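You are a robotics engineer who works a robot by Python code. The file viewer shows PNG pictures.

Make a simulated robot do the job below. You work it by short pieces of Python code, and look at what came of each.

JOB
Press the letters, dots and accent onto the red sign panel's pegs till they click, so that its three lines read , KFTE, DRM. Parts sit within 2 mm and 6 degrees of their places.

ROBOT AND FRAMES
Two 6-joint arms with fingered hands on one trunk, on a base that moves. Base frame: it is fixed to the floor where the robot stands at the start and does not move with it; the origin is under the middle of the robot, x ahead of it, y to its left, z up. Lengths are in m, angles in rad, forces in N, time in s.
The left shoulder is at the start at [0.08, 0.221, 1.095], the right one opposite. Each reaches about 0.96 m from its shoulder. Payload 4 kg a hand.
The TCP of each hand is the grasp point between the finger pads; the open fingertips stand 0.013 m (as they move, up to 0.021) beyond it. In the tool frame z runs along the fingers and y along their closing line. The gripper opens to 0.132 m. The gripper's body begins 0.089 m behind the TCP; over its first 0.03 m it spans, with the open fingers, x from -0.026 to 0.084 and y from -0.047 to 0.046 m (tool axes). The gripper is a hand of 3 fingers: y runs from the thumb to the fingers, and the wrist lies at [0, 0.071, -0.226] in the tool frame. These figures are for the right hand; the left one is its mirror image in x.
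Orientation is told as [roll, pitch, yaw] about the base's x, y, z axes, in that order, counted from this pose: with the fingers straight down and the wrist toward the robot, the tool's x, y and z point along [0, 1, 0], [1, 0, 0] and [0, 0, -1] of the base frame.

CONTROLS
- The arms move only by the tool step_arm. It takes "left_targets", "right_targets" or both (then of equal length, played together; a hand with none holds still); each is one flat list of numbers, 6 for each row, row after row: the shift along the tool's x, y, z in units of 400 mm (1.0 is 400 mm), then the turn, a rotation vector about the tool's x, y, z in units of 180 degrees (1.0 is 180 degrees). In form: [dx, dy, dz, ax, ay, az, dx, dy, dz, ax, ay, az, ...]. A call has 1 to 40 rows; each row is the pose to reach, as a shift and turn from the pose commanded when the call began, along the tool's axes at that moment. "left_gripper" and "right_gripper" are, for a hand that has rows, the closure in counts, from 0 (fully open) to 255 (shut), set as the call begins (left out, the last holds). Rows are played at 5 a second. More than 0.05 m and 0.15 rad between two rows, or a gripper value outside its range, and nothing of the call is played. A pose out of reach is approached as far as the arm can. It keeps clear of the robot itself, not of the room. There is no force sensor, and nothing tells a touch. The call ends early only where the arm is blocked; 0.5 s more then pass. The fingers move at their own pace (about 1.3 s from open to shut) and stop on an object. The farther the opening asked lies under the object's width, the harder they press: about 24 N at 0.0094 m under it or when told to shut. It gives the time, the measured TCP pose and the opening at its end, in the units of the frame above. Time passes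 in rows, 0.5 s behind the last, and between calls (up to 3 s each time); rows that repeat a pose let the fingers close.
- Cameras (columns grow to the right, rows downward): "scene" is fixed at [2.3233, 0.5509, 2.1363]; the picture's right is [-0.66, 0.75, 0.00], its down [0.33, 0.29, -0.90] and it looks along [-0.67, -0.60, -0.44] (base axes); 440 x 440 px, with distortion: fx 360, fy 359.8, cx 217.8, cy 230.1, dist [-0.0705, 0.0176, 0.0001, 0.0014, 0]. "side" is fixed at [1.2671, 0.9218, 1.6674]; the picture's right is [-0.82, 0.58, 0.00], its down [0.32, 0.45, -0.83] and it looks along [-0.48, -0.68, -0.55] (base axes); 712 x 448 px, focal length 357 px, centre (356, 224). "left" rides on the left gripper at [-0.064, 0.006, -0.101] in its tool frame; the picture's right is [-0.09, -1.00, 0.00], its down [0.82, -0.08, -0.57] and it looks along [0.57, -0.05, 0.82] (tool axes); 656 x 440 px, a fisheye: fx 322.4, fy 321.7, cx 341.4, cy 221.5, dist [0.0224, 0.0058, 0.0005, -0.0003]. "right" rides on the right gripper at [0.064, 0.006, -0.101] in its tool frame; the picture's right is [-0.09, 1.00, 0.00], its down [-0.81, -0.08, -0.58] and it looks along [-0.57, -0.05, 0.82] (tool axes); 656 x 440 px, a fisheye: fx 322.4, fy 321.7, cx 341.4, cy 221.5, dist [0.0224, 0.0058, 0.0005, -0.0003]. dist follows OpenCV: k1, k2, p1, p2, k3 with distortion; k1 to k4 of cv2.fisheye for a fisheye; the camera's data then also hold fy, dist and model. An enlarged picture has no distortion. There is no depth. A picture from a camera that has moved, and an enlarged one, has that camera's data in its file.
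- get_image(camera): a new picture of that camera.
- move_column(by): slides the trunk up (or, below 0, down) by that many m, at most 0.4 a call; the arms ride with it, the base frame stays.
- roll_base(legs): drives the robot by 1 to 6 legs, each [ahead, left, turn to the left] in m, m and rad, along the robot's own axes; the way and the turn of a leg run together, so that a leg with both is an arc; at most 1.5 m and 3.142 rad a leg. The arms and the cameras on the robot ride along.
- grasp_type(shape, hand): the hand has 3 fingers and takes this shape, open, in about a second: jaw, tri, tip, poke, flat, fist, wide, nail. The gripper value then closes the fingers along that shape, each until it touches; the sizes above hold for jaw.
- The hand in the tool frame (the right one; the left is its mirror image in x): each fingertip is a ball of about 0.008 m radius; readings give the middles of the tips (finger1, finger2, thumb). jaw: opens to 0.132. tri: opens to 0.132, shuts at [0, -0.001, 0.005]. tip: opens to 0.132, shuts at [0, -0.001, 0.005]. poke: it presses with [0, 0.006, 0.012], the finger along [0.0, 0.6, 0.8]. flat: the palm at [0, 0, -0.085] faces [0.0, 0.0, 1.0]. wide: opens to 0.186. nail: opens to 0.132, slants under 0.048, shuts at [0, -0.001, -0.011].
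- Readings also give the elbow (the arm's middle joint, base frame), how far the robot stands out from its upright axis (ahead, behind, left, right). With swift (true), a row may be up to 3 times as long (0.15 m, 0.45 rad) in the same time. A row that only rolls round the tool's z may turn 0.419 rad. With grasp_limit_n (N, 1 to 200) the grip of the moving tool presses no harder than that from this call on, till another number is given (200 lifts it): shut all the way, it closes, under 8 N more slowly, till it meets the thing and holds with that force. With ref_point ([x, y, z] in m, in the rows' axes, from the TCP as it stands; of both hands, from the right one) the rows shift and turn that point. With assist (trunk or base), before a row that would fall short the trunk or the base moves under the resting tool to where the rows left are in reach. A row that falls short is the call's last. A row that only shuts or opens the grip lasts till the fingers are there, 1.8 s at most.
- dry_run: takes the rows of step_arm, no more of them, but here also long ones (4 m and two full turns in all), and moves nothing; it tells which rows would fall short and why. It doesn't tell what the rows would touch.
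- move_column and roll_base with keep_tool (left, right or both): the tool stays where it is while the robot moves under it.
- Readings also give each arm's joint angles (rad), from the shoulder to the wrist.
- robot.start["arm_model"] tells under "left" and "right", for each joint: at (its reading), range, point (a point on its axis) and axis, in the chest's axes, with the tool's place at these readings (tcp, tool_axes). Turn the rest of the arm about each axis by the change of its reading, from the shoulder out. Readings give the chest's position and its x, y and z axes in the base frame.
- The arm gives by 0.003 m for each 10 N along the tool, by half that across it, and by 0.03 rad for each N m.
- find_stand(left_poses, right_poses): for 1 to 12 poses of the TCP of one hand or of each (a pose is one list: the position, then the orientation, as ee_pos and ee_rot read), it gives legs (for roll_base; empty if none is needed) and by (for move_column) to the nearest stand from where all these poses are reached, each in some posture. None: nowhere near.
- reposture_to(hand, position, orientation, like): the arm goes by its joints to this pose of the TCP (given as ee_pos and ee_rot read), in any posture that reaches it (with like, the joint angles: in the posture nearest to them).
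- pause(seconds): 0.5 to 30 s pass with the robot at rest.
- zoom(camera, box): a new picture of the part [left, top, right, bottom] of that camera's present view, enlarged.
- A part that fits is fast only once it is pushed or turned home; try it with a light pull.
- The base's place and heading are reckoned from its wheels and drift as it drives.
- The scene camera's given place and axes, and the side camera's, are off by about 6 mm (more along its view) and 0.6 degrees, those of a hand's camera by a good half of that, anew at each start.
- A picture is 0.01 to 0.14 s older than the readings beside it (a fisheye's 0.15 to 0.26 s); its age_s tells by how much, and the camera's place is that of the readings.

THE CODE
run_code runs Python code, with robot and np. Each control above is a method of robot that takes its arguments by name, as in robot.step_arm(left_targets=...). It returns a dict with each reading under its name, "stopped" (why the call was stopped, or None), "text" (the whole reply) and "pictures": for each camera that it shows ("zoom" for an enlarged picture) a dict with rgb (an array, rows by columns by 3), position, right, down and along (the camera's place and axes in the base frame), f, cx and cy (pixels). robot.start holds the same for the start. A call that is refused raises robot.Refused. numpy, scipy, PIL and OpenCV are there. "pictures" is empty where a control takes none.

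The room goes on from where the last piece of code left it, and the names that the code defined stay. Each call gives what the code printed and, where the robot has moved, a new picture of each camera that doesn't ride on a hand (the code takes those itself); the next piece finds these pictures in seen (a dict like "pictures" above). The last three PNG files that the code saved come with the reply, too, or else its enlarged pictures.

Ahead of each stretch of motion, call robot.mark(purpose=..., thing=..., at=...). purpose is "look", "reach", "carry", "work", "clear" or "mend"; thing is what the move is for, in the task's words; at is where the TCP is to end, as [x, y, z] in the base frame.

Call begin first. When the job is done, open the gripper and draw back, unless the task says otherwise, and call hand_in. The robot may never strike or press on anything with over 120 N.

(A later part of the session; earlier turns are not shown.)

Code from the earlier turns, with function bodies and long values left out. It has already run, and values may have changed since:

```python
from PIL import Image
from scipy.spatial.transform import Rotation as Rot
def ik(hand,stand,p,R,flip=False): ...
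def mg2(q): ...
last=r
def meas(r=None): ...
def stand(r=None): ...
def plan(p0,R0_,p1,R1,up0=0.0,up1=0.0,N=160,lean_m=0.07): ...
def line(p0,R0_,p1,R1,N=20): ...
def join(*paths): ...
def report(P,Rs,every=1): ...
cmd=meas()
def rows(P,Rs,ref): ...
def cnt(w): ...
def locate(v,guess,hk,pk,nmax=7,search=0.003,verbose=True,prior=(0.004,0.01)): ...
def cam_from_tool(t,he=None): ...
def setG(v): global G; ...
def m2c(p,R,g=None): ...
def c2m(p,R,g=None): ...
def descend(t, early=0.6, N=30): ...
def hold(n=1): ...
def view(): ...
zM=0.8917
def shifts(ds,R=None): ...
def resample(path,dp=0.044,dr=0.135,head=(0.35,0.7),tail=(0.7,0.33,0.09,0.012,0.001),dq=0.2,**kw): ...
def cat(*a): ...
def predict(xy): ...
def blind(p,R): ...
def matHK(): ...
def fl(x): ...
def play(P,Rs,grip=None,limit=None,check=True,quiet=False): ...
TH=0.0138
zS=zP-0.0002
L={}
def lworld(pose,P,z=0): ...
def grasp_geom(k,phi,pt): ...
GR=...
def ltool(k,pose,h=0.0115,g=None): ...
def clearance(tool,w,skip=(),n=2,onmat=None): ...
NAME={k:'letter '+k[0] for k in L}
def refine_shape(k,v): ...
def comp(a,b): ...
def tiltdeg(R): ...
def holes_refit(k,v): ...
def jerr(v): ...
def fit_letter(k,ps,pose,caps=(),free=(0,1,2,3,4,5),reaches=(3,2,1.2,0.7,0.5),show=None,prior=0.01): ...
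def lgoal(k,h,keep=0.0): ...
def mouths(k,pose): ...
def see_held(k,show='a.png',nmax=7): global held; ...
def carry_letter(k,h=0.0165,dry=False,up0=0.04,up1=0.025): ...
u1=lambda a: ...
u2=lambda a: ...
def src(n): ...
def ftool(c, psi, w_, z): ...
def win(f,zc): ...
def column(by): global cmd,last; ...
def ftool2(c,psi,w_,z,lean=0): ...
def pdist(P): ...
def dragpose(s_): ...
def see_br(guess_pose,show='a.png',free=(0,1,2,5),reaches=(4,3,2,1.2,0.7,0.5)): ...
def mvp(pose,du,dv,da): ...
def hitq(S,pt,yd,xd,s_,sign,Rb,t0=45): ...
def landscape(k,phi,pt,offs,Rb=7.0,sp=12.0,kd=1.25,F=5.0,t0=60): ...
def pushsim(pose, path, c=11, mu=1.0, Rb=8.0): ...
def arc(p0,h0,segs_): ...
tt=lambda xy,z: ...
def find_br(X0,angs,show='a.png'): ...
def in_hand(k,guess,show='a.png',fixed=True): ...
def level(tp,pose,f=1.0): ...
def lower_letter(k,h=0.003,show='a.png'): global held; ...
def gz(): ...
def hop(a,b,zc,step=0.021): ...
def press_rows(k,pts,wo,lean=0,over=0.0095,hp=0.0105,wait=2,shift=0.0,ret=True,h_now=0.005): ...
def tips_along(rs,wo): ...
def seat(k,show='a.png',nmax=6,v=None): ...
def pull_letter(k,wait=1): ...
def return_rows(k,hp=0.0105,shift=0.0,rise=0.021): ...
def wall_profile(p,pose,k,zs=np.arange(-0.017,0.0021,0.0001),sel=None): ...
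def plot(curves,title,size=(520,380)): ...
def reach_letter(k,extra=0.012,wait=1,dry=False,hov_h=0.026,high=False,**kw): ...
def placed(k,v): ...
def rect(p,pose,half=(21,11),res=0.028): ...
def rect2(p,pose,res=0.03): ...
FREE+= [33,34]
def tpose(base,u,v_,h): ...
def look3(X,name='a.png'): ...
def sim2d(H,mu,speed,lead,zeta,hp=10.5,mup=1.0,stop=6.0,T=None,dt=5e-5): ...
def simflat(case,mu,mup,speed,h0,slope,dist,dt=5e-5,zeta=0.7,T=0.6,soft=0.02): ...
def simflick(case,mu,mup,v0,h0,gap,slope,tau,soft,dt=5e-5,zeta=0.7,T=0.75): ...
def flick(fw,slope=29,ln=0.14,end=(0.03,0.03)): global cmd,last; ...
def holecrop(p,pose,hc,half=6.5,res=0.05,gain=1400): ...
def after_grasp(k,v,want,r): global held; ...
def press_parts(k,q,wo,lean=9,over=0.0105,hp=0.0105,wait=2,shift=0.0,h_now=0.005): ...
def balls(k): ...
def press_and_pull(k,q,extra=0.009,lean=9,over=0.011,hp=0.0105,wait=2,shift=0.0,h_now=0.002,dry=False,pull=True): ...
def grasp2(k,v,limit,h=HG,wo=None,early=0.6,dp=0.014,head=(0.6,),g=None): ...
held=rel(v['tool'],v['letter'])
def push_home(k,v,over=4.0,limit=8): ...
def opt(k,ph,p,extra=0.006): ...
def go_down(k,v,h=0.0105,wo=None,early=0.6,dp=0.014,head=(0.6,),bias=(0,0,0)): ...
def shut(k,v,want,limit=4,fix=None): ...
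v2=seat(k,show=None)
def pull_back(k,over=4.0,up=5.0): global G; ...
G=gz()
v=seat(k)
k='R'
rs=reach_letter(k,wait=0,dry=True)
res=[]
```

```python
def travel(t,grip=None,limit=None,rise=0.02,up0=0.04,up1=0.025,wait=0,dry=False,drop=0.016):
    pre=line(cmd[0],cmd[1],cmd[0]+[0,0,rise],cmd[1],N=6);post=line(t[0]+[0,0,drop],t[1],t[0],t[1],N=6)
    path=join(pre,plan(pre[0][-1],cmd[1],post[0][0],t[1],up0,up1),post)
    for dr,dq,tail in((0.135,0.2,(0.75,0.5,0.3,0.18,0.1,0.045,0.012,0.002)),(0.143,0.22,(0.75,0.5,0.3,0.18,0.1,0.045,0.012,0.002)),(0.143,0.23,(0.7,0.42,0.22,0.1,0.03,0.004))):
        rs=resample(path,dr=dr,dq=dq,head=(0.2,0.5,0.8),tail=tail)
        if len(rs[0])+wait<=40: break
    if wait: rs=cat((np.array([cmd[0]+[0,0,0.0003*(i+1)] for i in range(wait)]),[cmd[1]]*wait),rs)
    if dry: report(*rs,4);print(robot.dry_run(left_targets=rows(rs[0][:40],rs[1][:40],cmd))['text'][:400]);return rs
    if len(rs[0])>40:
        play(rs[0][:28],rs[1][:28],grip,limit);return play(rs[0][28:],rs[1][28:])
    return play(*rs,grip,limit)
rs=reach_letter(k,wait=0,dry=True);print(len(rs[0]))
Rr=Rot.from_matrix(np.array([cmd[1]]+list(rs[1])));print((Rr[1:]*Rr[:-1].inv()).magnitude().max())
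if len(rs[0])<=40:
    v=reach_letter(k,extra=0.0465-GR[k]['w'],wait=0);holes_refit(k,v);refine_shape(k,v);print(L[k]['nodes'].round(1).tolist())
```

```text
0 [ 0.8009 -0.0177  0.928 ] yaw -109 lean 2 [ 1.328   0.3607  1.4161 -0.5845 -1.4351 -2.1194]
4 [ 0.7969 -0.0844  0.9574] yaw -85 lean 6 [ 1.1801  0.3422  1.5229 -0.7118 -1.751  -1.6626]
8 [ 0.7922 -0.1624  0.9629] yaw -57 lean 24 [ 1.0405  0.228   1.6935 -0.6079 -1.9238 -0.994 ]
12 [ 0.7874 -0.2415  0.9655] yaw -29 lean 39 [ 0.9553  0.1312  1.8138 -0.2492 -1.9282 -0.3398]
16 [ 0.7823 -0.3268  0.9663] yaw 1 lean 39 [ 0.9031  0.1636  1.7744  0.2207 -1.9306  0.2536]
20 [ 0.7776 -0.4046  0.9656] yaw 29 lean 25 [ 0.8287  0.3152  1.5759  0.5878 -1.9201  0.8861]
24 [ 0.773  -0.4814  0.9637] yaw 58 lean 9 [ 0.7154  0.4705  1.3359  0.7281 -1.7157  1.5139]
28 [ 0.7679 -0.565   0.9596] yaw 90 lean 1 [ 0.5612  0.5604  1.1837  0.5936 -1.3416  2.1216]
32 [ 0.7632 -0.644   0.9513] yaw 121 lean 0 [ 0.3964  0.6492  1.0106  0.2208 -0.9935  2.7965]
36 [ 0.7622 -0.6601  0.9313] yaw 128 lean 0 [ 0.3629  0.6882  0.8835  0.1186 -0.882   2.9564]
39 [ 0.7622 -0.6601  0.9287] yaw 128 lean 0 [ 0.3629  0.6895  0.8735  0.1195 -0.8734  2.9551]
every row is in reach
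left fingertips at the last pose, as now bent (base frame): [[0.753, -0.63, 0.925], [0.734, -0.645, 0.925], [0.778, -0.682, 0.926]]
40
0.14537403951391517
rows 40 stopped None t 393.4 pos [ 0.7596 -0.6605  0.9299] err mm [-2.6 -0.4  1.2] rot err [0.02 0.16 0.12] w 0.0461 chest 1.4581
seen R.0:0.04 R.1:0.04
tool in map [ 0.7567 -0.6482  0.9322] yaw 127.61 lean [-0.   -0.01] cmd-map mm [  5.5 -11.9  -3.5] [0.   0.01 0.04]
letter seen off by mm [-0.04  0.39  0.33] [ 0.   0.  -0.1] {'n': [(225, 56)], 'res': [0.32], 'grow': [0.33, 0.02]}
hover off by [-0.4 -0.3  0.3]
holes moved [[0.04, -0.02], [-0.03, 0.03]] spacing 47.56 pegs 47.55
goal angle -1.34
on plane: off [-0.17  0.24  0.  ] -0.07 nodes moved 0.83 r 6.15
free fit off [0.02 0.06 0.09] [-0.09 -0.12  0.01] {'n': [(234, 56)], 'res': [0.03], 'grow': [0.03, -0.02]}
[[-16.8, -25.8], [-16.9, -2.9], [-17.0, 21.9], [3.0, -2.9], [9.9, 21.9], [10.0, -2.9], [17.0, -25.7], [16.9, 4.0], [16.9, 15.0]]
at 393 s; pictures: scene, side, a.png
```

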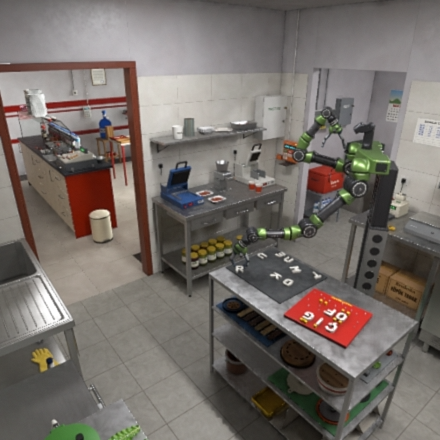

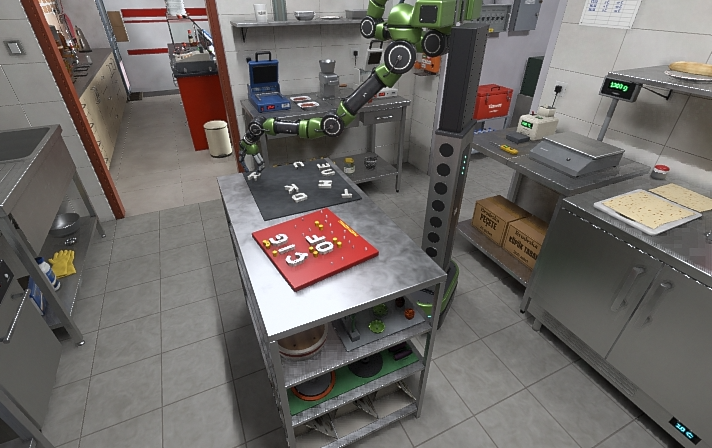

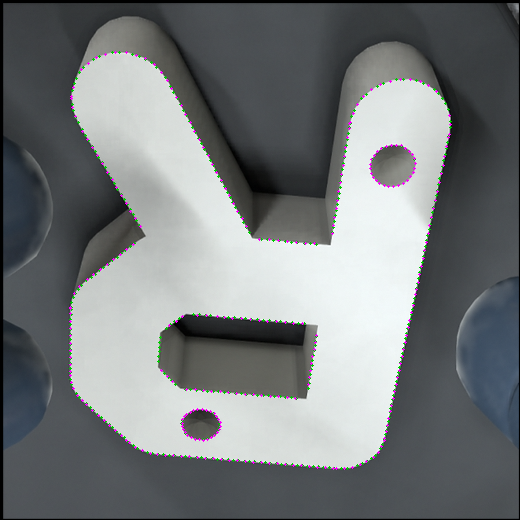

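```python
GR[k]=grasp_geom(k,-90,(0,-10.8));print(GR[k]);print(landscape(k,-90,(0,-10.8),np.arange(0,6.1,2)).round(2).tolist())
def go_down(k,v,h=0.0105,wo=None,early=0.6,dp=0.014,head=(0.6,),bias=(0,0,0)):
    want=ltool(k,v['letter'],h);t=m2c(*want);t=(t[0]+np.array(bias)/1000,t[1])
    play(*resample(descend(t,early=early),dp=dp,head=head,tail=(0.5,0.1)),grip=None if wo is None else cnt(wo),quiet=True)
    w=view();guess=cam_from_tool(c2m(*cmd));locate(w,guess,matHK(),FREE,nmax=5,search=0.003,verbose=False,prior=(0.002,0.003));setG(w)
    e=w['tool'][0]-want[0];print('refs',len(w['ob']),'off wanted',(e*1000).round(1),'in tool',(e@want[1]*1000).round(1),'nails over mat %.1f'%((w['tool'][0][2]-zM-0.013)*1000))
    Image.fromarray(w['full']['rgb']).save('a.png');return want,e
want,e=go_down(k,v,0.0100,wo=0.056)
if abs((e@want[1])[0])<0.002 and -0.002<e[2]<0.0012:
    w=shut(k,v,want,4)
    rs=carry_letter(k,dry=True);print(len(rs[0]))
```

```text
{'phi': -90, 'c': array([  0.35, -10.8 ]), 'w': np.float64(0.04440000000000333), 'ang': (13, -13, 0), 'df': np.float64(0.1)}
[[-6.0, -89.75, 58.5], [-4.0, -90.0, 59.04], [-2.0, -90.0, 59.37], [-0.0, -89.75, 59.47], [2.0, -89.5, 59.34], [4.0, -90.25, 59.02], [6.0, -91.5, 58.7]]
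tool in map [ 0.7572 -0.6459  0.9078] yaw 127.54 lean [0.   0.01] cmd-map mm [  5.3 -13.2  -5.2] [-0.    0.    0.08]
refs 2 off wanted [0.3 1.4 1.7] in tool [-1.   0.9 -1.7] nails over mat 3.1
at 395 s; pictures: scene, side, a.png
```

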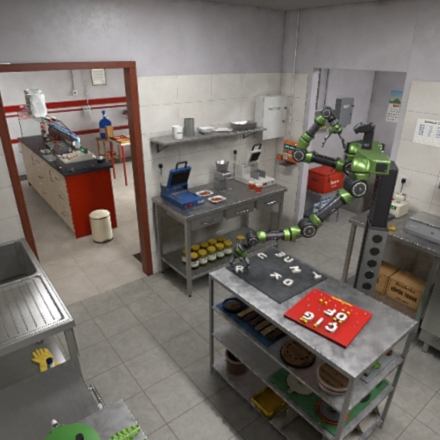

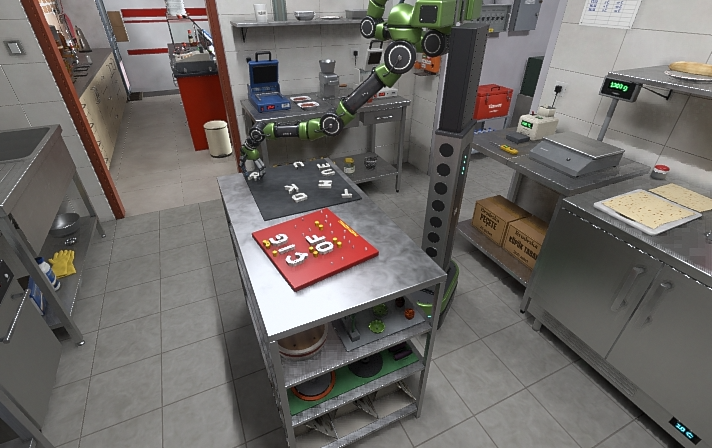

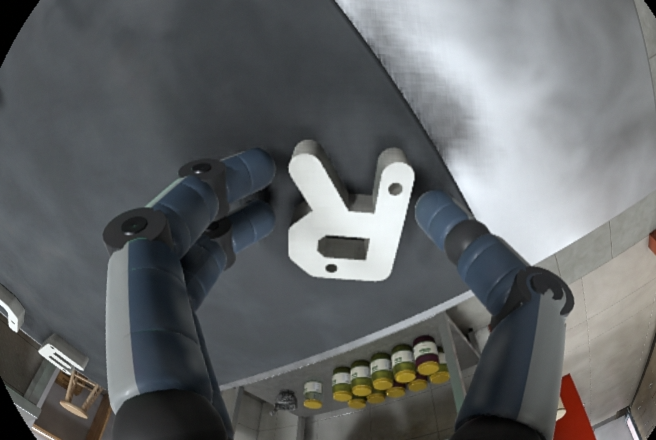

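```python
def shut(k,v,want,limit=4,fix=None):
    r=play(*(hold(1) if fix is None else shifts([fix]*5)),grip=255,limit=limit);w=after_grasp(k,v,want,r);balls(k);print('nails over its bottom %.1f'%(((np.array([0,0,0.013])-held[0])@held[1][:,2]+TH)*1000));return w
w=shut(k,v,want,4,fix=(0,0,-1.4))
rs=carry_letter(k,dry=True);print(len(rs[0]))
```

```text
rows 5 stopped None t 395.8 pos [ 0.7606 -0.6582  0.9024] err mm [-1.9  0.9  1.1] rot err [0.09 0.06 0.15] w 0.0418 chest 1.4581
nothing seen
tool in map [ 0.7572 -0.6459  0.9064] yaw 127.54 lean [0.   0.01] cmd-map mm [  5.3 -13.2  -5.2] [-0.    0.    0.08]
off wanted [0.3 1.4 0.3] 0 tips [[-0.0118, 0.0291, 0.005], [0.0124, 0.0287, 0.0052], [0.0003, -0.0291, 0.0038]]
letter moved [-0.98  0.59  1.36] [-0.1 -0.1  0.2] {'n': [(220, 56)], 'res': [0.03], 'grow': [0.03, -0.02]}
ball centres over its bottom [8.5 8.3 9.5] width 0.0418
balls [[29.2, -24.2, -5.3], [28.9, 0.0, -5.5], [-28.9, -11.8, -4.3]] gap [-1.7 -1.3 -1.9] normals deg [   7.  -18. -180.]
nails over its bottom 0.4
0 [ 0.7625 -0.6591  0.9101] yaw 128 lean 0 [ 0.3668  0.6946  0.8099  0.1298 -0.816   2.9395]
4 [ 0.7548 -0.5999  0.9453] yaw 104 lean 0 [ 0.4786  0.5543  1.1546  0.4473 -1.1598  2.4127]
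8 [ 0.744  -0.5172  0.9535] yaw 73 lean 4 [ 0.6305  0.4394  1.3585  0.6905 -1.5552  1.8267]
12 [ 0.7338 -0.4385  0.9581] yaw 44 lean 17 [ 0.7591  0.2803  1.6044  0.6996 -1.8491  1.2521]
16 [ 0.7242 -0.3646  0.9607] yaw 18 lean 34 [ 0.8567  0.077   1.8655  0.4648 -1.9283  0.6273]
20 [ 0.7133 -0.2811  0.9623] yaw -10 lean 42 [ 0.9187 -0.0635  2.0236  0.0412 -1.9274  0.0449]
24 [ 0.702  -0.1939  0.9622] yaw -38 lean 37 [ 0.9801 -0.0959  2.0557 -0.4137 -1.9316 -0.5254]
28 [ 0.6916 -0.1135  0.9603] yaw -62 lean 20 [ 1.1126 -0.0134  1.9765 -0.7072 -1.912  -1.209 ]
32 [ 0.6816 -0.037   0.9542] yaw -86 lean 3 [ 1.3096  0.0802  1.8654 -0.7131 -1.7505 -1.8653]
36 [ 0.6794 -0.0196  0.9344] yaw -92 lean 0 [ 1.36    0.0832  1.8062 -0.6722 -1.6584 -1.9665]
39 [ 0.6794 -0.0196  0.9317] yaw -92 lean 0 [ 1.36    0.0818  1.8001 -0.6718 -1.6524 -1.9618]
every row is in reach
left fingertips at the last pose, as now bent (base frame): [[0.664, -0.048, 0.929], [0.688, -0.049, 0.929], [0.678, 0.01, 0.93]]
40
at 396 s; pictures: scene, side, b.png
```

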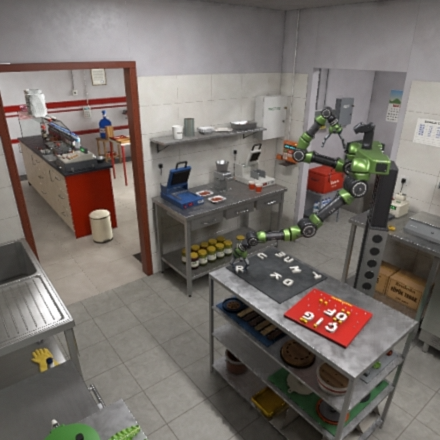

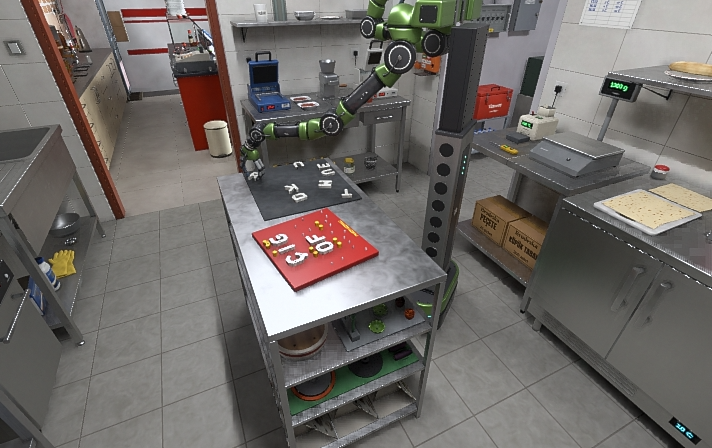

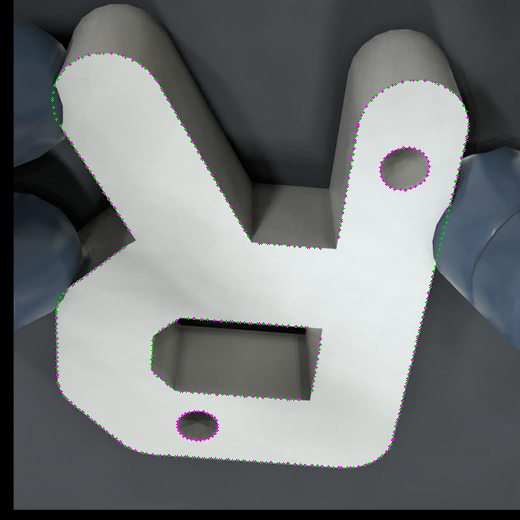

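```python
v=carry_letter(k);print(last['left_gripper_width']);balls(k);print(held[0]*1000,clearance(lgoal(k,0.001),0.042,[k],3))
```

```text
rows 40 stopped None t 404.0 pos [ 0.6767 -0.0201  0.9336] err mm [-2.7 -0.5  1.9] rot err [0.15 0.23 0.05] w 0.0411 chest 1.4581
tool in map [ 0.6756 -0.0117  0.9357] yaw -91.69 lean [-0.1   0.21] cmd-map mm [ 3.8 -7.9 -4. ] [-0.04 -0.21  0.08]
hand: mouths-pegs [[1.65, -1.89, 18.06], [2.21, -0.37, 13.92]] tilt [1.4 4.9] {'n': [(213, 56)], 'res': [0.03], 'grow': [0.03, -0.01]}
all:  mouths-pegs [[1.47, -1.91, 18.34], [2.03, -0.37, 14.1]] tilt [1.5 4.9] {'n': [(212, 56), (170, 28), (172, 56)], 'res': [0.03, 0.15, 0.16], 'grow': [0.01, -0.01, -0.08, 0.0, 0.04, 0.07]}
refs 18 slid in hand [2.08 0.38 1.79] static offset [ 4.9 -9.  -2.6] tips [[-0.0118, 0.0291, 0.005], [0.0117, 0.0278, 0.0051], [0.0003, -0.0291, 0.0038]]
0.0411
balls [[28.0, -27.0, -5.0], [27.6, -3.5, -3.2], [-29.7, -12.5, -4.3]] gap [-3.  -0.9 -1.1] normals deg [  -7.  -35. -180.]
[14.338   0.1762  1.4095] [(9.7, ('p', 3), 'f2'), (11.7, ('p', 13), 'th'), (34.8, ('D', 5), 'f2')]
at 404 s; pictures: scene, side, a.png
```

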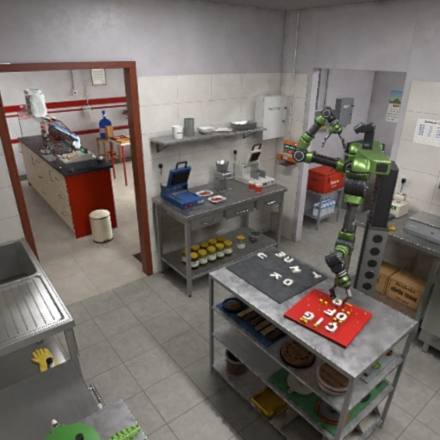

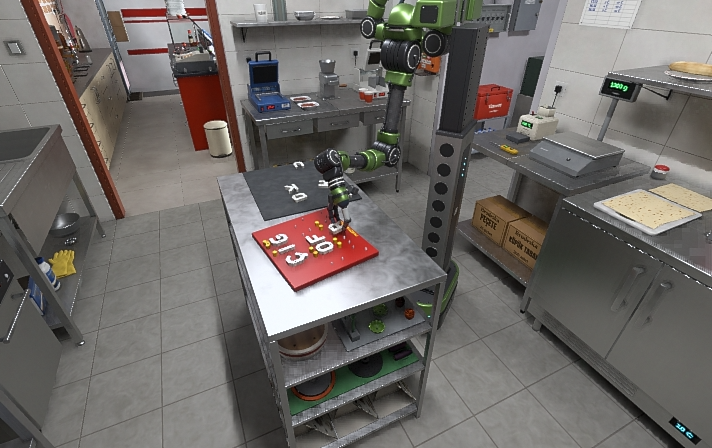

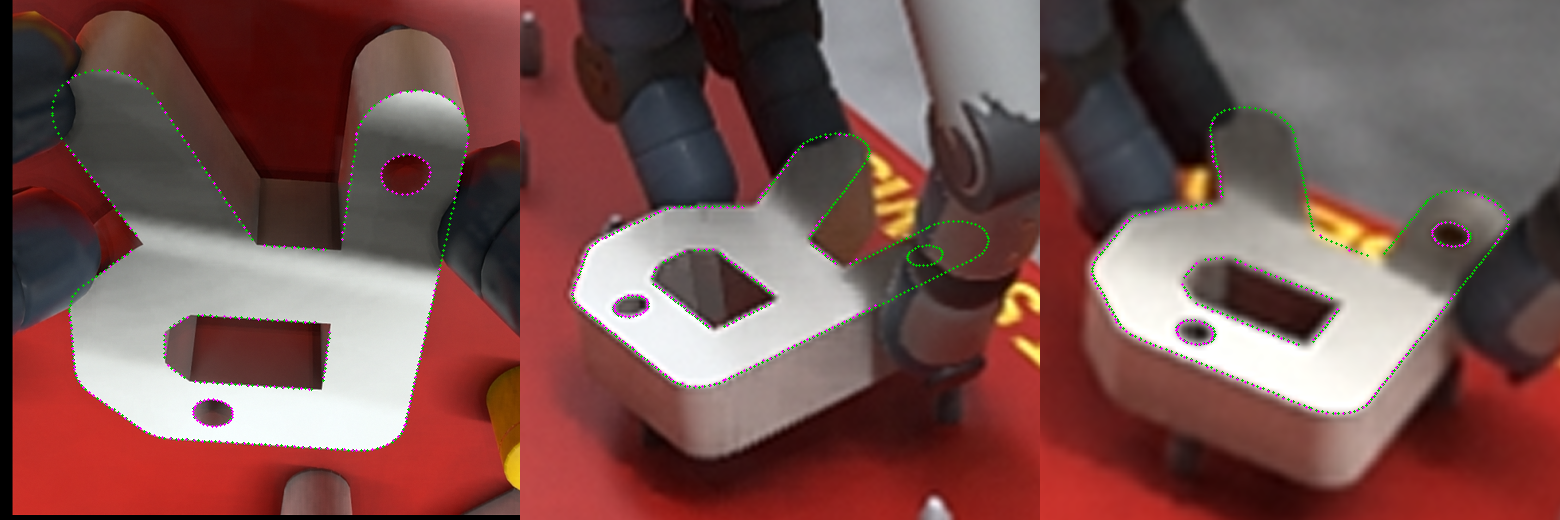

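```python
v=lower_letter(k,0.003);print(last['left_gripper_width'],(meas()[0]-cmd[0])*1000,held[0]*1000);balls(k)
```

```text
tool in map [ 0.6724 -0.0098  0.9213] yaw -93.52 lean [-1.69 -4.97] cmd-map mm [ 3.8 -7.8 -3.9] [-0.12  0.09 -0.1 ]
hand: mouths-pegs [[0.3, -0.15, 2.53], [0.32, -0.05, 4.32]] tilt [-0.7 -2.1] {'n': [(203, 56)], 'res': [0.03], 'grow': [0.03, -0.01]}
all:  mouths-pegs [[0.23, -0.15, 2.65], [0.25, -0.04, 4.37]] tilt [-0.6 -2. ] {'n': [(203, 56), (189, 28), (183, 56)], 'res': [0.03, 0.36, 0.15], 'grow': [0.02, -0.01, -0.05, -0.01, 0.07, 0.03]}
refs 14 slid in hand [-0.17 -0.07 -0.64] static offset [ 4.8 -9.  -2.6] tips [[-0.0118, 0.0291, 0.005], [0.0117, 0.0278, 0.0051], [0.0003, -0.0291, 0.0038]]
0.0414 [-1.956   0.5769  2.5832] [14.1656  0.1041  0.7703]
balls [[28.0, -26.9, -5.1], [27.7, -3.4, -4.0], [-29.7, -12.5, -4.2]] gap [-2.9 -0.9 -1.2] normals deg [  -6.  -34. -180.]
at 406 s; pictures: scene, side, a.png
```

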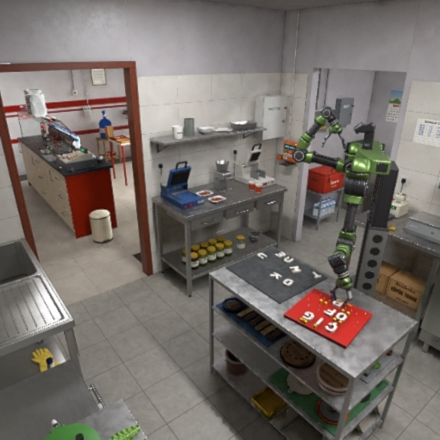

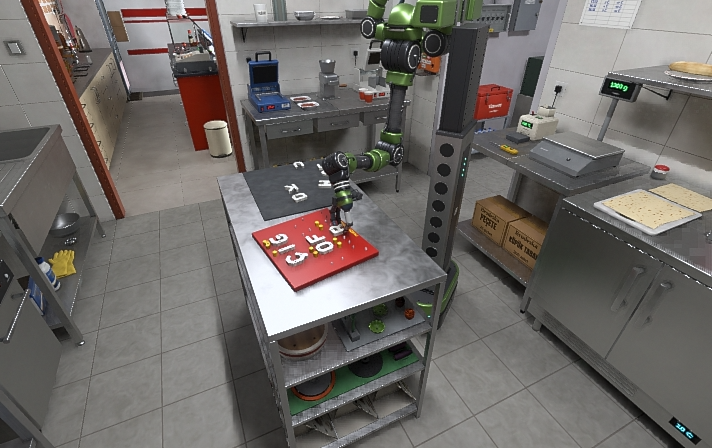

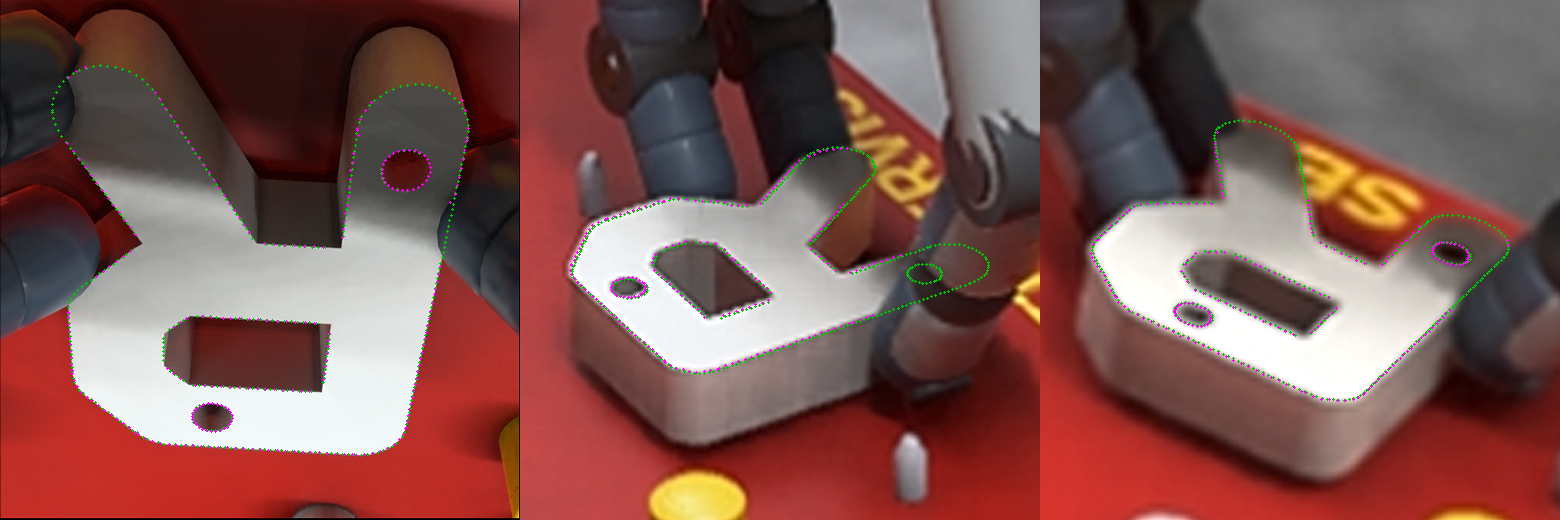

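```python
def push_home(k,v,over=4.0,limit=8):
    t=m2c(*lgoal(k,0.0008));d=t[0]-cmd[0];rv=Rot.from_matrix(t[1]@cmd[1].T).as_rotvec();o=np.array([0,0,over/1000])
    robot.mark(purpose='work',thing=NAME[k],at=fl(t[0]))
    return play(np.array([cmd[0]+d*[0.7,0.7,0.5],t[0],t[0]-0.7*o,t[0]-o]),[Rot.from_rotvec(rv*0.8).as_matrix()@cmd[1]]+[t[1]]*3,grip=255,limit=limit)
push_home(k,v);v2=seat(k,show='b.png')
if v2['zs'][2].max()<1.5:
    v=pull_back(k);print(last['left_gripper_width'])
```

```text
rows 4 stopped None t 407.4 pos [ 0.6744 -0.0169  0.9166] err mm [-2.   0.7  5.4] rot err [ 0.25 -0.37  0.33] w 0.0408 chest 1.4573
tool in map [ 0.6725 -0.0096  0.918 ] yaw -93.58 lean [-1.1  -2.98] cmd-map mm [ 3.8 -7.9 -6.9] [-0.15  0.15 -0.18]
hand z  [[0.01, -0.02, 0.38], [0.02, -0.02, 0.46]] tilt [-0.1 -0.1] [(197, 56)] [0.03]
fixed z [[-0.0, 0.0, 1.13], [0.0, -0.0, 1.13]] tilt [0. 0.] [(185, 28), (188, 56)] [0.17, 0.23]
all     [[-0.32, -0.04, 0.78], [-0.25, 0.07, 0.7]] tilt [0.1 0.1] [(200, 56), (186, 28), (186, 56)] [0.04, 0.38, 0.17]
refs 15 tips [[-0.0118, 0.0291, 0.005], [0.0117, 0.0273, 0.0048], [0.0, -0.0285, 0.0041]]
rows 5 stopped None t 408.9 pos [ 0.6741 -0.0169  0.9209] err mm [-2.3  0.7  0.7] rot err [ 0.2  -0.14  0.39] w 0.0401 chest 1.4564
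tool in map [ 0.6721 -0.0092  0.9209] yaw -93.51 lean [-1.16 -2.91] cmd-map mm [ 4.3 -8.4 -0.7] [-0.09  0.07 -0.24]
hand z  [[-0.0, -0.05, 0.41], [0.0, -0.05, 0.49]] tilt [-0.2 -0. ] [(189, 56)] [0.03]
fixed z [[-0.0, 0.0, 1.12], [0.0, -0.0, 1.12]] tilt [0. 0.] [(182, 28), (186, 56)] [0.15, 0.23]
all     [[-0.33, -0.08, 0.83], [-0.26, 0.04, 0.71]] tilt [0.  0.1] [(192, 56), (182, 28), (185, 56)] [0.03, 0.36, 0.19]
refs 17 tips [[-0.0116, 0.0298, 0.0054], [0.0118, 0.0275, 0.0045], [0.0003, -0.0291, 0.004]]
0.0401
at 409 s; pictures: scene, side, b.png, a.png
```

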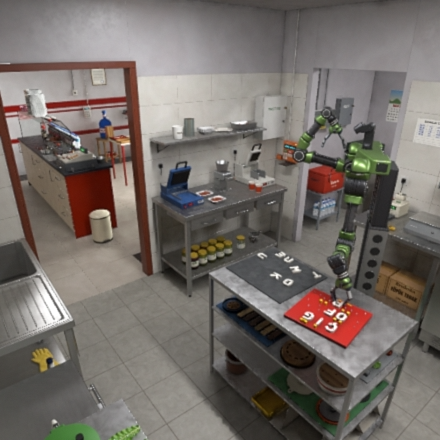

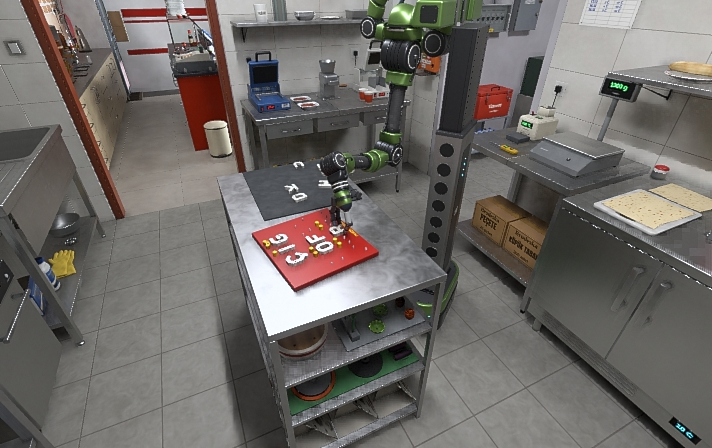

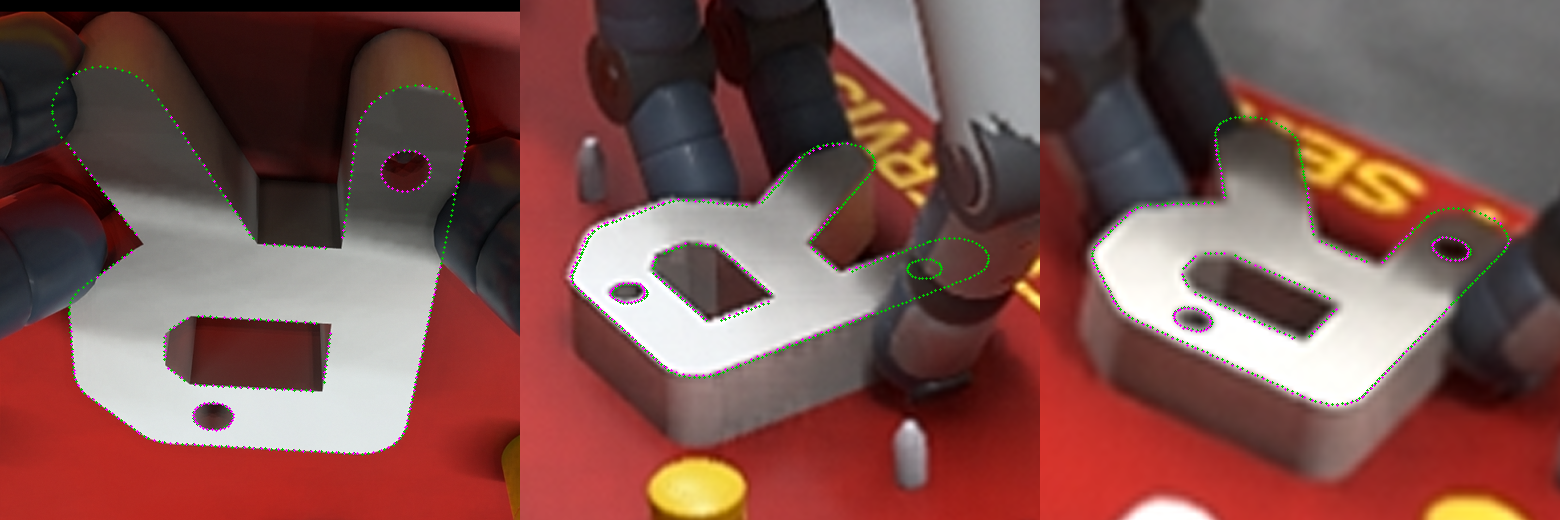

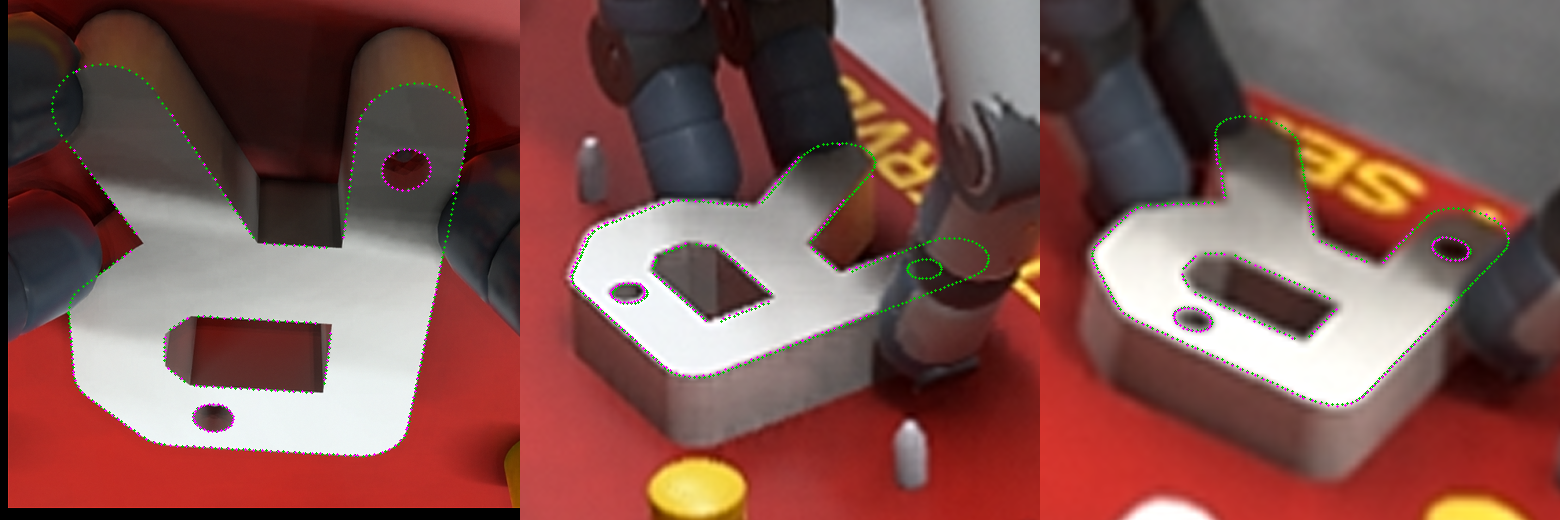

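```python
placed('R',v);print(clearance(c2m(*cmd),0.049,['R'],2))
k='K';rs=reach_letter(k,wait=0,dry=True);print(len(rs[0]))
if len(rs[0])<=30:
    v=reach_letter(k,extra=0.049-GR[k]['w'],wait=0);holes_refit(k,v);refine_shape(k,v);print(L[k]['nodes'].round(1).tolist())
    opt(k,90,(0,0));print(landscape(k,90,(0,0),np.arange(0,4.1,2)).round(2).tolist())
```

```text
[(7.8, ('p', 3), 'f2'), (10.2, ('p', 13), 'th')]
0 [ 0.6764 -0.0176  0.9292] yaw -94 lean 3 [ 1.3804  0.0425  1.8467 -0.6264 -1.5954 -1.9759]
4 [ 0.6718 -0.1284  0.9647] yaw -117 lean 2 [ 1.1085 -0.0403  2.0422 -0.6027 -1.6091 -2.1556]
8 [ 0.666  -0.269   0.9661] yaw -149 lean 1 [ 0.762  -0.0575  2.063  -0.5332 -1.5178 -2.3294]
12 [ 0.6602 -0.4118  0.9556] yaw -179 lean 0 [ 0.4828  0.047   1.9169 -0.42   -1.3955 -2.516 ]
16 [ 0.6589 -0.443   0.9312] yaw 175 lean 0 [ 0.4341  0.0701  1.8171 -0.3968 -1.3088 -2.5335]
19 [ 0.6589 -0.443   0.9285] yaw 175 lean 0 [ 0.4341  0.0687  1.8109 -0.3976 -1.3018 -2.5304]
every row is in reach
left fingertips at the last pose, as now bent (base frame): [[0.628, -0.428, 0.924], [0.628, -0.452, 0.925], [0.686, -0.445, 0.926]]
20
rows 20 stopped None t 413.1 pos [ 0.657  -0.4434  0.9305] err mm [-1.9 -0.4  2. ] rot err [ 0.29  0.03 -0.01] w 0.0487 chest 1.4569
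seen K.0:0.03 K.1:0.02 M.0:0.01 M.1:0.04 U2.0:0.04 U2.1:0.01 E.0:0.04 E.1:0.03
tool in map [ 0.6543 -0.4325  0.9326] yaw 175.34 lean [0.07 0.02] cmd-map mm [  4.5 -10.5  -4.1] [-0.07 -0.02  0.06]
letter seen off by mm [-0.04  0.07  0.09] [0.   0.   0.06] {'n': [(195, 56)], 'res': [0.34], 'grow': [0.34, -0.02]}
hover off by [ 0.2 -0.7  0.7]
holes moved [[-0.03, 0.01], [0.0, -0.03]] spacing 41.79 pegs 41.73
goal angle -1.28
on plane: off [-0.04  0.03  0.  ] 0.04 nodes moved 0.36 r 6.15
free fit off [-0.    0.03  0.04] [-0.03  0.05 -0.01] {'n': [(222, 56)], 'res': [0.02], 'grow': [0.03, -0.02]}
[[-16.5, -23.9], [-16.6, 23.6], [-5.9, -0.4], [-6.0, 0.3], [17.2, -23.9], [17.1, 23.7]]
K 90 (0, 0) c [-8.9  0. ] w 27.3 (0, 0, 44) 0.0 yaw 175>89 (1.3, 1.58) (1.45, 1.47) [(55.5, 'D', 'f1')] [(13.5, 'O', 'th'), (36.1, ('D', 25), 'th')]
[[-4.0, 83.75, 45.04], [-2.0, 84.25, 43.29], [-0.0, 89.5, 41.94], [2.0, 95.75, 43.06], [4.0, 96.25, 44.81]]
at 413 s; pictures: scene, side, a.png
```

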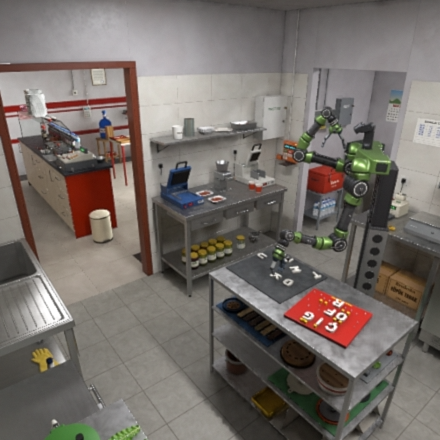

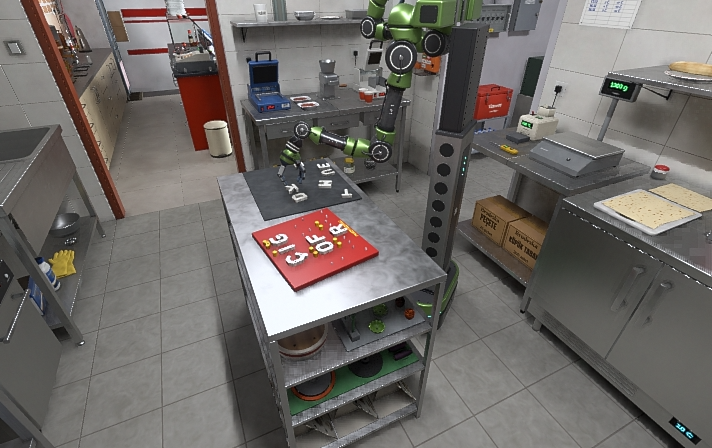

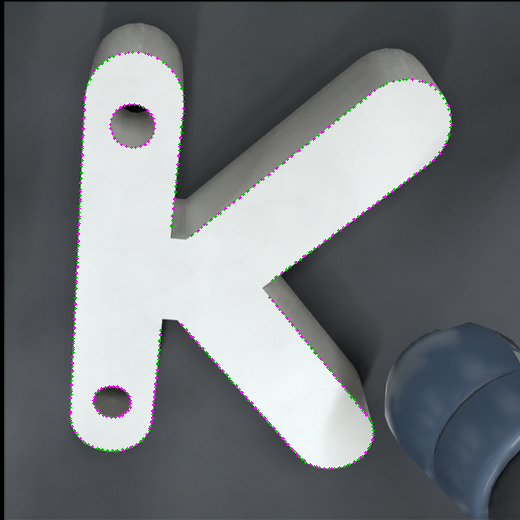

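```python
GR[k]=grasp_geom(k,90,(0,0))
want,e=go_down(k,v,0.0103,wo=0.041)
if abs((e@want[1])[0])<0.0022 and -0.002<e[2]<0.0018:
    w=shut(k,v,want,4)
    rs=carry_letter(k,dry=True);print(len(rs[0]),[round(mg2(ik('left',stand(),*blind(*lgoal(k,h)))),3) for h in(0.035,0.0165,0,-0.005)])
```

```text
tool in map [ 0.6546 -0.4319  0.9058] yaw 175.36 lean [0.09 0.01] cmd-map mm [  3.9 -10.3  -3.3] [-0.17 -0.03  0.13]
refs 9 off wanted [ 0.7 -0.2 -0.7] in tool [ 0.1 -0.7  0.7] nails over mat 1.1
rows 1 stopped None t 415.7 pos [ 0.6555 -0.4423  0.9038] err mm [-3.  -0.1  1.4] rot err [ 0.36  0.05 -0.11] w 0.0248 chest 1.4569
tool in map [ 0.6543 -0.4322  0.9056] yaw 175.33 lean [0.12 0.02] cmd-map mm [  4.2 -10.1  -3.2] [-0.19 -0.04  0.16]
off wanted [ 0.4 -0.5 -0.9] 7 tips [[-0.0123, 0.0213, 0.0055], [0.0127, 0.0211, 0.0053], [-0.0004, -0.0205, 0.0047]]
letter moved [-0.02 -0.01  0.37] [-0.1 -0.7  0. ] {'n': [(209, 56)], 'res': [0.02], 'grow': [0.02, -0.02]}
ball centres over its bottom [8.5 8.6 8.7] width 0.0248
balls [[-29.8, 11.9, -5.3], [-29.6, -13.1, -5.2], [12.0, -0.1, -5.1]] gap [-0.8 -0.9 -1.3] normals deg [-180. -180.  -44.]
nails over its bottom 0.7
0 [ 0.6585 -0.4422  0.9114] yaw 175 lean 0 [ 0.4389  0.0548  1.7752 -0.4011 -1.254  -2.5125]
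4 [ 0.67   -0.3926  0.9459] yaw -160 lean 0 [ 0.501   0.07    1.8588 -0.5664 -1.4996 -2.2434]
8 [ 0.6853 -0.3264  0.9537] yaw -127 lean 4 [ 0.6164  0.0776  1.868  -0.7152 -1.7251 -1.8673]
12 [ 0.6999 -0.263   0.9581] yaw -95 lean 13 [ 0.7563  0.0535  1.9029 -0.7487 -1.8759 -1.4542]
16 [ 0.7142 -0.2012  0.9609] yaw -63 lean 26 [ 0.9169  0.0065  1.955  -0.648  -1.9359 -0.9925]
20 [ 0.7293 -0.1361  0.9625] yaw -31 lean 37 [ 1.1127 -0.0178  1.9761 -0.429  -1.927  -0.5399]
24 [ 0.7457 -0.065   0.9629] yaw 4 lean 41 [ 1.3404  0.0332  1.923  -0.1292 -1.9273 -0.14  ]
28 [0.7628 0.0087 0.9617] yaw 39 lean 39 [ 1.5524  0.1525  1.7816  0.1961 -1.93    0.2618]
32 [0.7791 0.0794 0.9576] yaw 71 lean 28 [ 1.7068  0.3553  1.5061  0.4723 -1.9313  0.7064]
36 [0.7882 0.1189 0.9488] yaw 88 lean 3 [ 1.7612  0.7054  0.9143  0.5808 -1.9641  1.0332]
40 [0.7883 0.1193 0.932 ] yaw 89 lean 1 [ 1.76    0.7661  0.7503  0.5661 -1.9169  1.0051]
41 [0.7883 0.1193 0.9318] yaw 89 lean 1 [ 1.76    0.7662  0.7495  0.566  -1.9163  1.0047]
every row is in reach
left fingertips at the last pose, as now bent (base frame): [[0.798, 0.141, 0.931], [0.774, 0.141, 0.931], [0.785, 0.099, 0.931]]
42 [np.float64(0.037), np.float64(0.091), np.float64(0.108), np.float64(0.108)]
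at 416 s; pictures: scene, side, a.png, b.png
```

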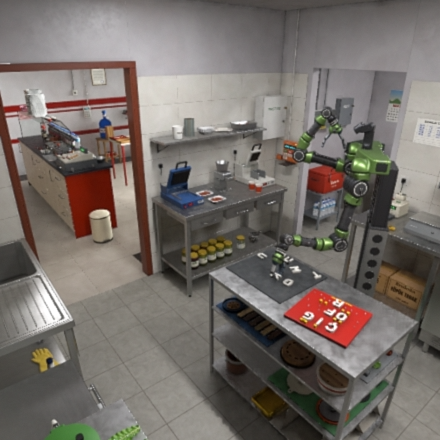

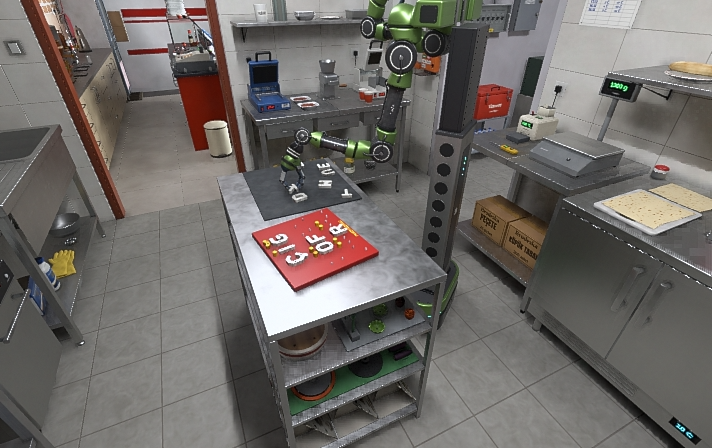

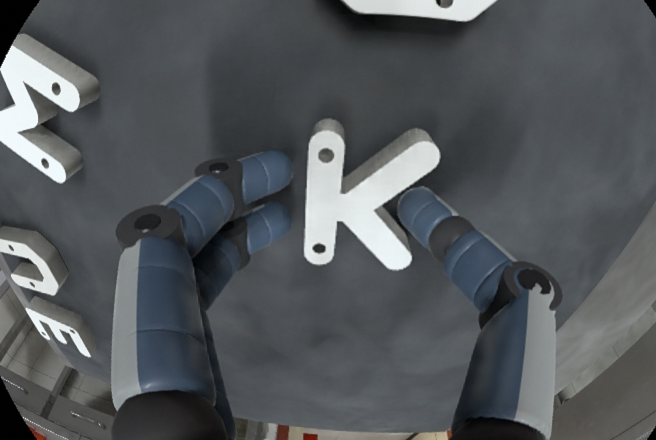

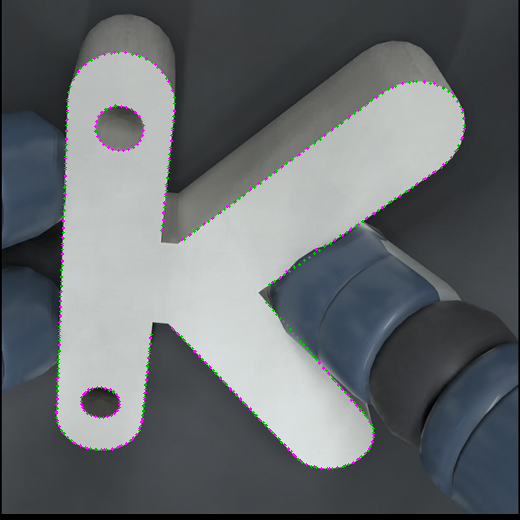

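```python
def travel(t,grip=None,limit=None,rise=0.02,up0=0.04,up1=0.025,wait=0,dry=False,drop=0.016):
    pre=line(cmd[0],cmd[1],cmd[0]+[0,0,rise],cmd[1],N=6);post=line(t[0]+[0,0,drop],t[1],t[0],t[1],N=6)
    path=join(pre,plan(pre[0][-1],cmd[1],post[0][0],t[1],up0,up1),post)
    T1=(0.75,0.5,0.3,0.18,0.1,0.045,0.012,0.002);T2=(0.7,0.42,0.22,0.1,0.03,0.004)
    for dr,dq,tail,head in((0.135,0.2,T1,(0.2,0.5,0.8)),(0.143,0.22,T1,(0.2,0.5,0.8)),(0.143,0.23,T2,(0.2,0.5,0.8)),(0.146,0.26,T2,(0.25,0.65)),(0.146,0.26,(0.6,0.3,0.1,0.02),(0.25,0.65))):
        rs=resample(path,dr=dr,dq=dq,head=head,tail=tail);Rr=Rot.from_matrix(np.array([cmd[1]]+list(rs[1])))
        if len(rs[0])+wait<=40 and (Rr[1:]*Rr[:-1].inv()).magnitude().max()<0.1495: break
    else: rs=resample(path,head=(0.2,0.5,0.8),tail=T1)
    if wait: rs=cat((np.array([cmd[0]+[0,0,0.0003*(i+1)] for i in range(wait)]),[cmd[1]]*wait),rs)
    if dry: report(*rs,4);print(robot.dry_run(left_targets=rows(rs[0][:40],rs[1][:40],cmd))['text'][:400]);return rs
    if len(rs[0])>40:
        play(rs[0][:-8],rs[1][:-8],grip,limit);return play(rs[0][-8:],rs[1][-8:])
    return play(*rs,grip,limit)
def swept(k,rs):
    out=[]
    N=L[k]['nodes'];pts=np.vstack([N+d for d in[(6,0),(-6,0),(0,6),(0,-6)]])
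    for p,R in zip(*rs):
        q=comp((p-predict(p[:2]),R),held);W=lworld(q,pts,-TH);out.append(round(float(W[:,2].min()-zS)*1000))
    return out
rs=carry_letter(k,dry=True);print(len(rs[0]),swept(k,rs))
```

```text
0 [ 0.6585 -0.4422  0.9114] yaw 175 lean 0 [ 0.4389  0.0548  1.775  -0.4011 -1.2539 -2.5124]
4 [ 0.6693 -0.3957  0.9454] yaw -162 lean 0 [ 0.4965  0.0694  1.8581 -0.5571 -1.4881 -2.261 ]
8 [ 0.6836 -0.3335  0.9531] yaw -130 lean 3 [ 0.6025  0.078   1.8662 -0.7042 -1.7039 -1.9089]
12 [ 0.6975 -0.2736  0.9575] yaw -100 lean 11 [ 0.7311  0.0598  1.8949 -0.7523 -1.8563 -1.5285]
16 [ 0.7109 -0.2156  0.9603] yaw -71 lean 23 [ 0.8774  0.0184  1.9431 -0.6831 -1.9311 -1.1027]
20 [ 0.7247 -0.156   0.9621] yaw -41 lean 34 [ 1.0501 -0.0179  1.9769 -0.504  -1.9304 -0.667 ]
24 [ 0.7397 -0.0908  0.9629] yaw -9 lean 40 [ 1.2587  0.0095  1.9492 -0.2422 -1.9309 -0.2806]
28 [ 0.7556 -0.0222  0.9625] yaw 24 lean 41 [ 1.4685  0.093   1.8541  0.0609 -1.9273  0.0893]
32 [0.7714 0.0462 0.9601] yaw 56 lean 34 [ 1.6411  0.2478  1.6585  0.3509 -1.9357  0.4882]
36 [0.7851 0.1052 0.9541] yaw 82 lean 17 [ 1.7473  0.4978  1.2862  0.5522 -1.9448  0.9054]
40 [0.7883 0.1193 0.947 ] yaw 89 lean 1 [ 1.76    0.7561  0.8126  0.577  -1.9609  1.0354]
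44 [0.7883 0.1193 0.9319] yaw 89 lean 1 [ 1.76    0.7661  0.7499  0.566  -1.9166  1.0049]
45 [0.7883 0.1193 0.9318] yaw 89 lean 1 [ 1.76    0.7662  0.7495  0.566  -1.9163  1.0047]
every row is in reach
left fingertips at the last pose, as now bent (base frame): [[0.799, 0.141, 0.947], [0.775, 0.141, 0.946], [0.785, 0.099, 0.946]]
46 [-3, 17, 23, 28, 31, 33, 35, 36, 37, 37, 37, 37, 37, 36, 35, 34, 32, 31, 29, 28, 27, 27, 26, 26, 27, 27, 28, 30, 29, 27, 26, 26, 25, 25, 26, 27, 28, 30, 31, 32, 32, 24, 19, 17, 17, 17]
at 416 s; pictures: scene, side
```

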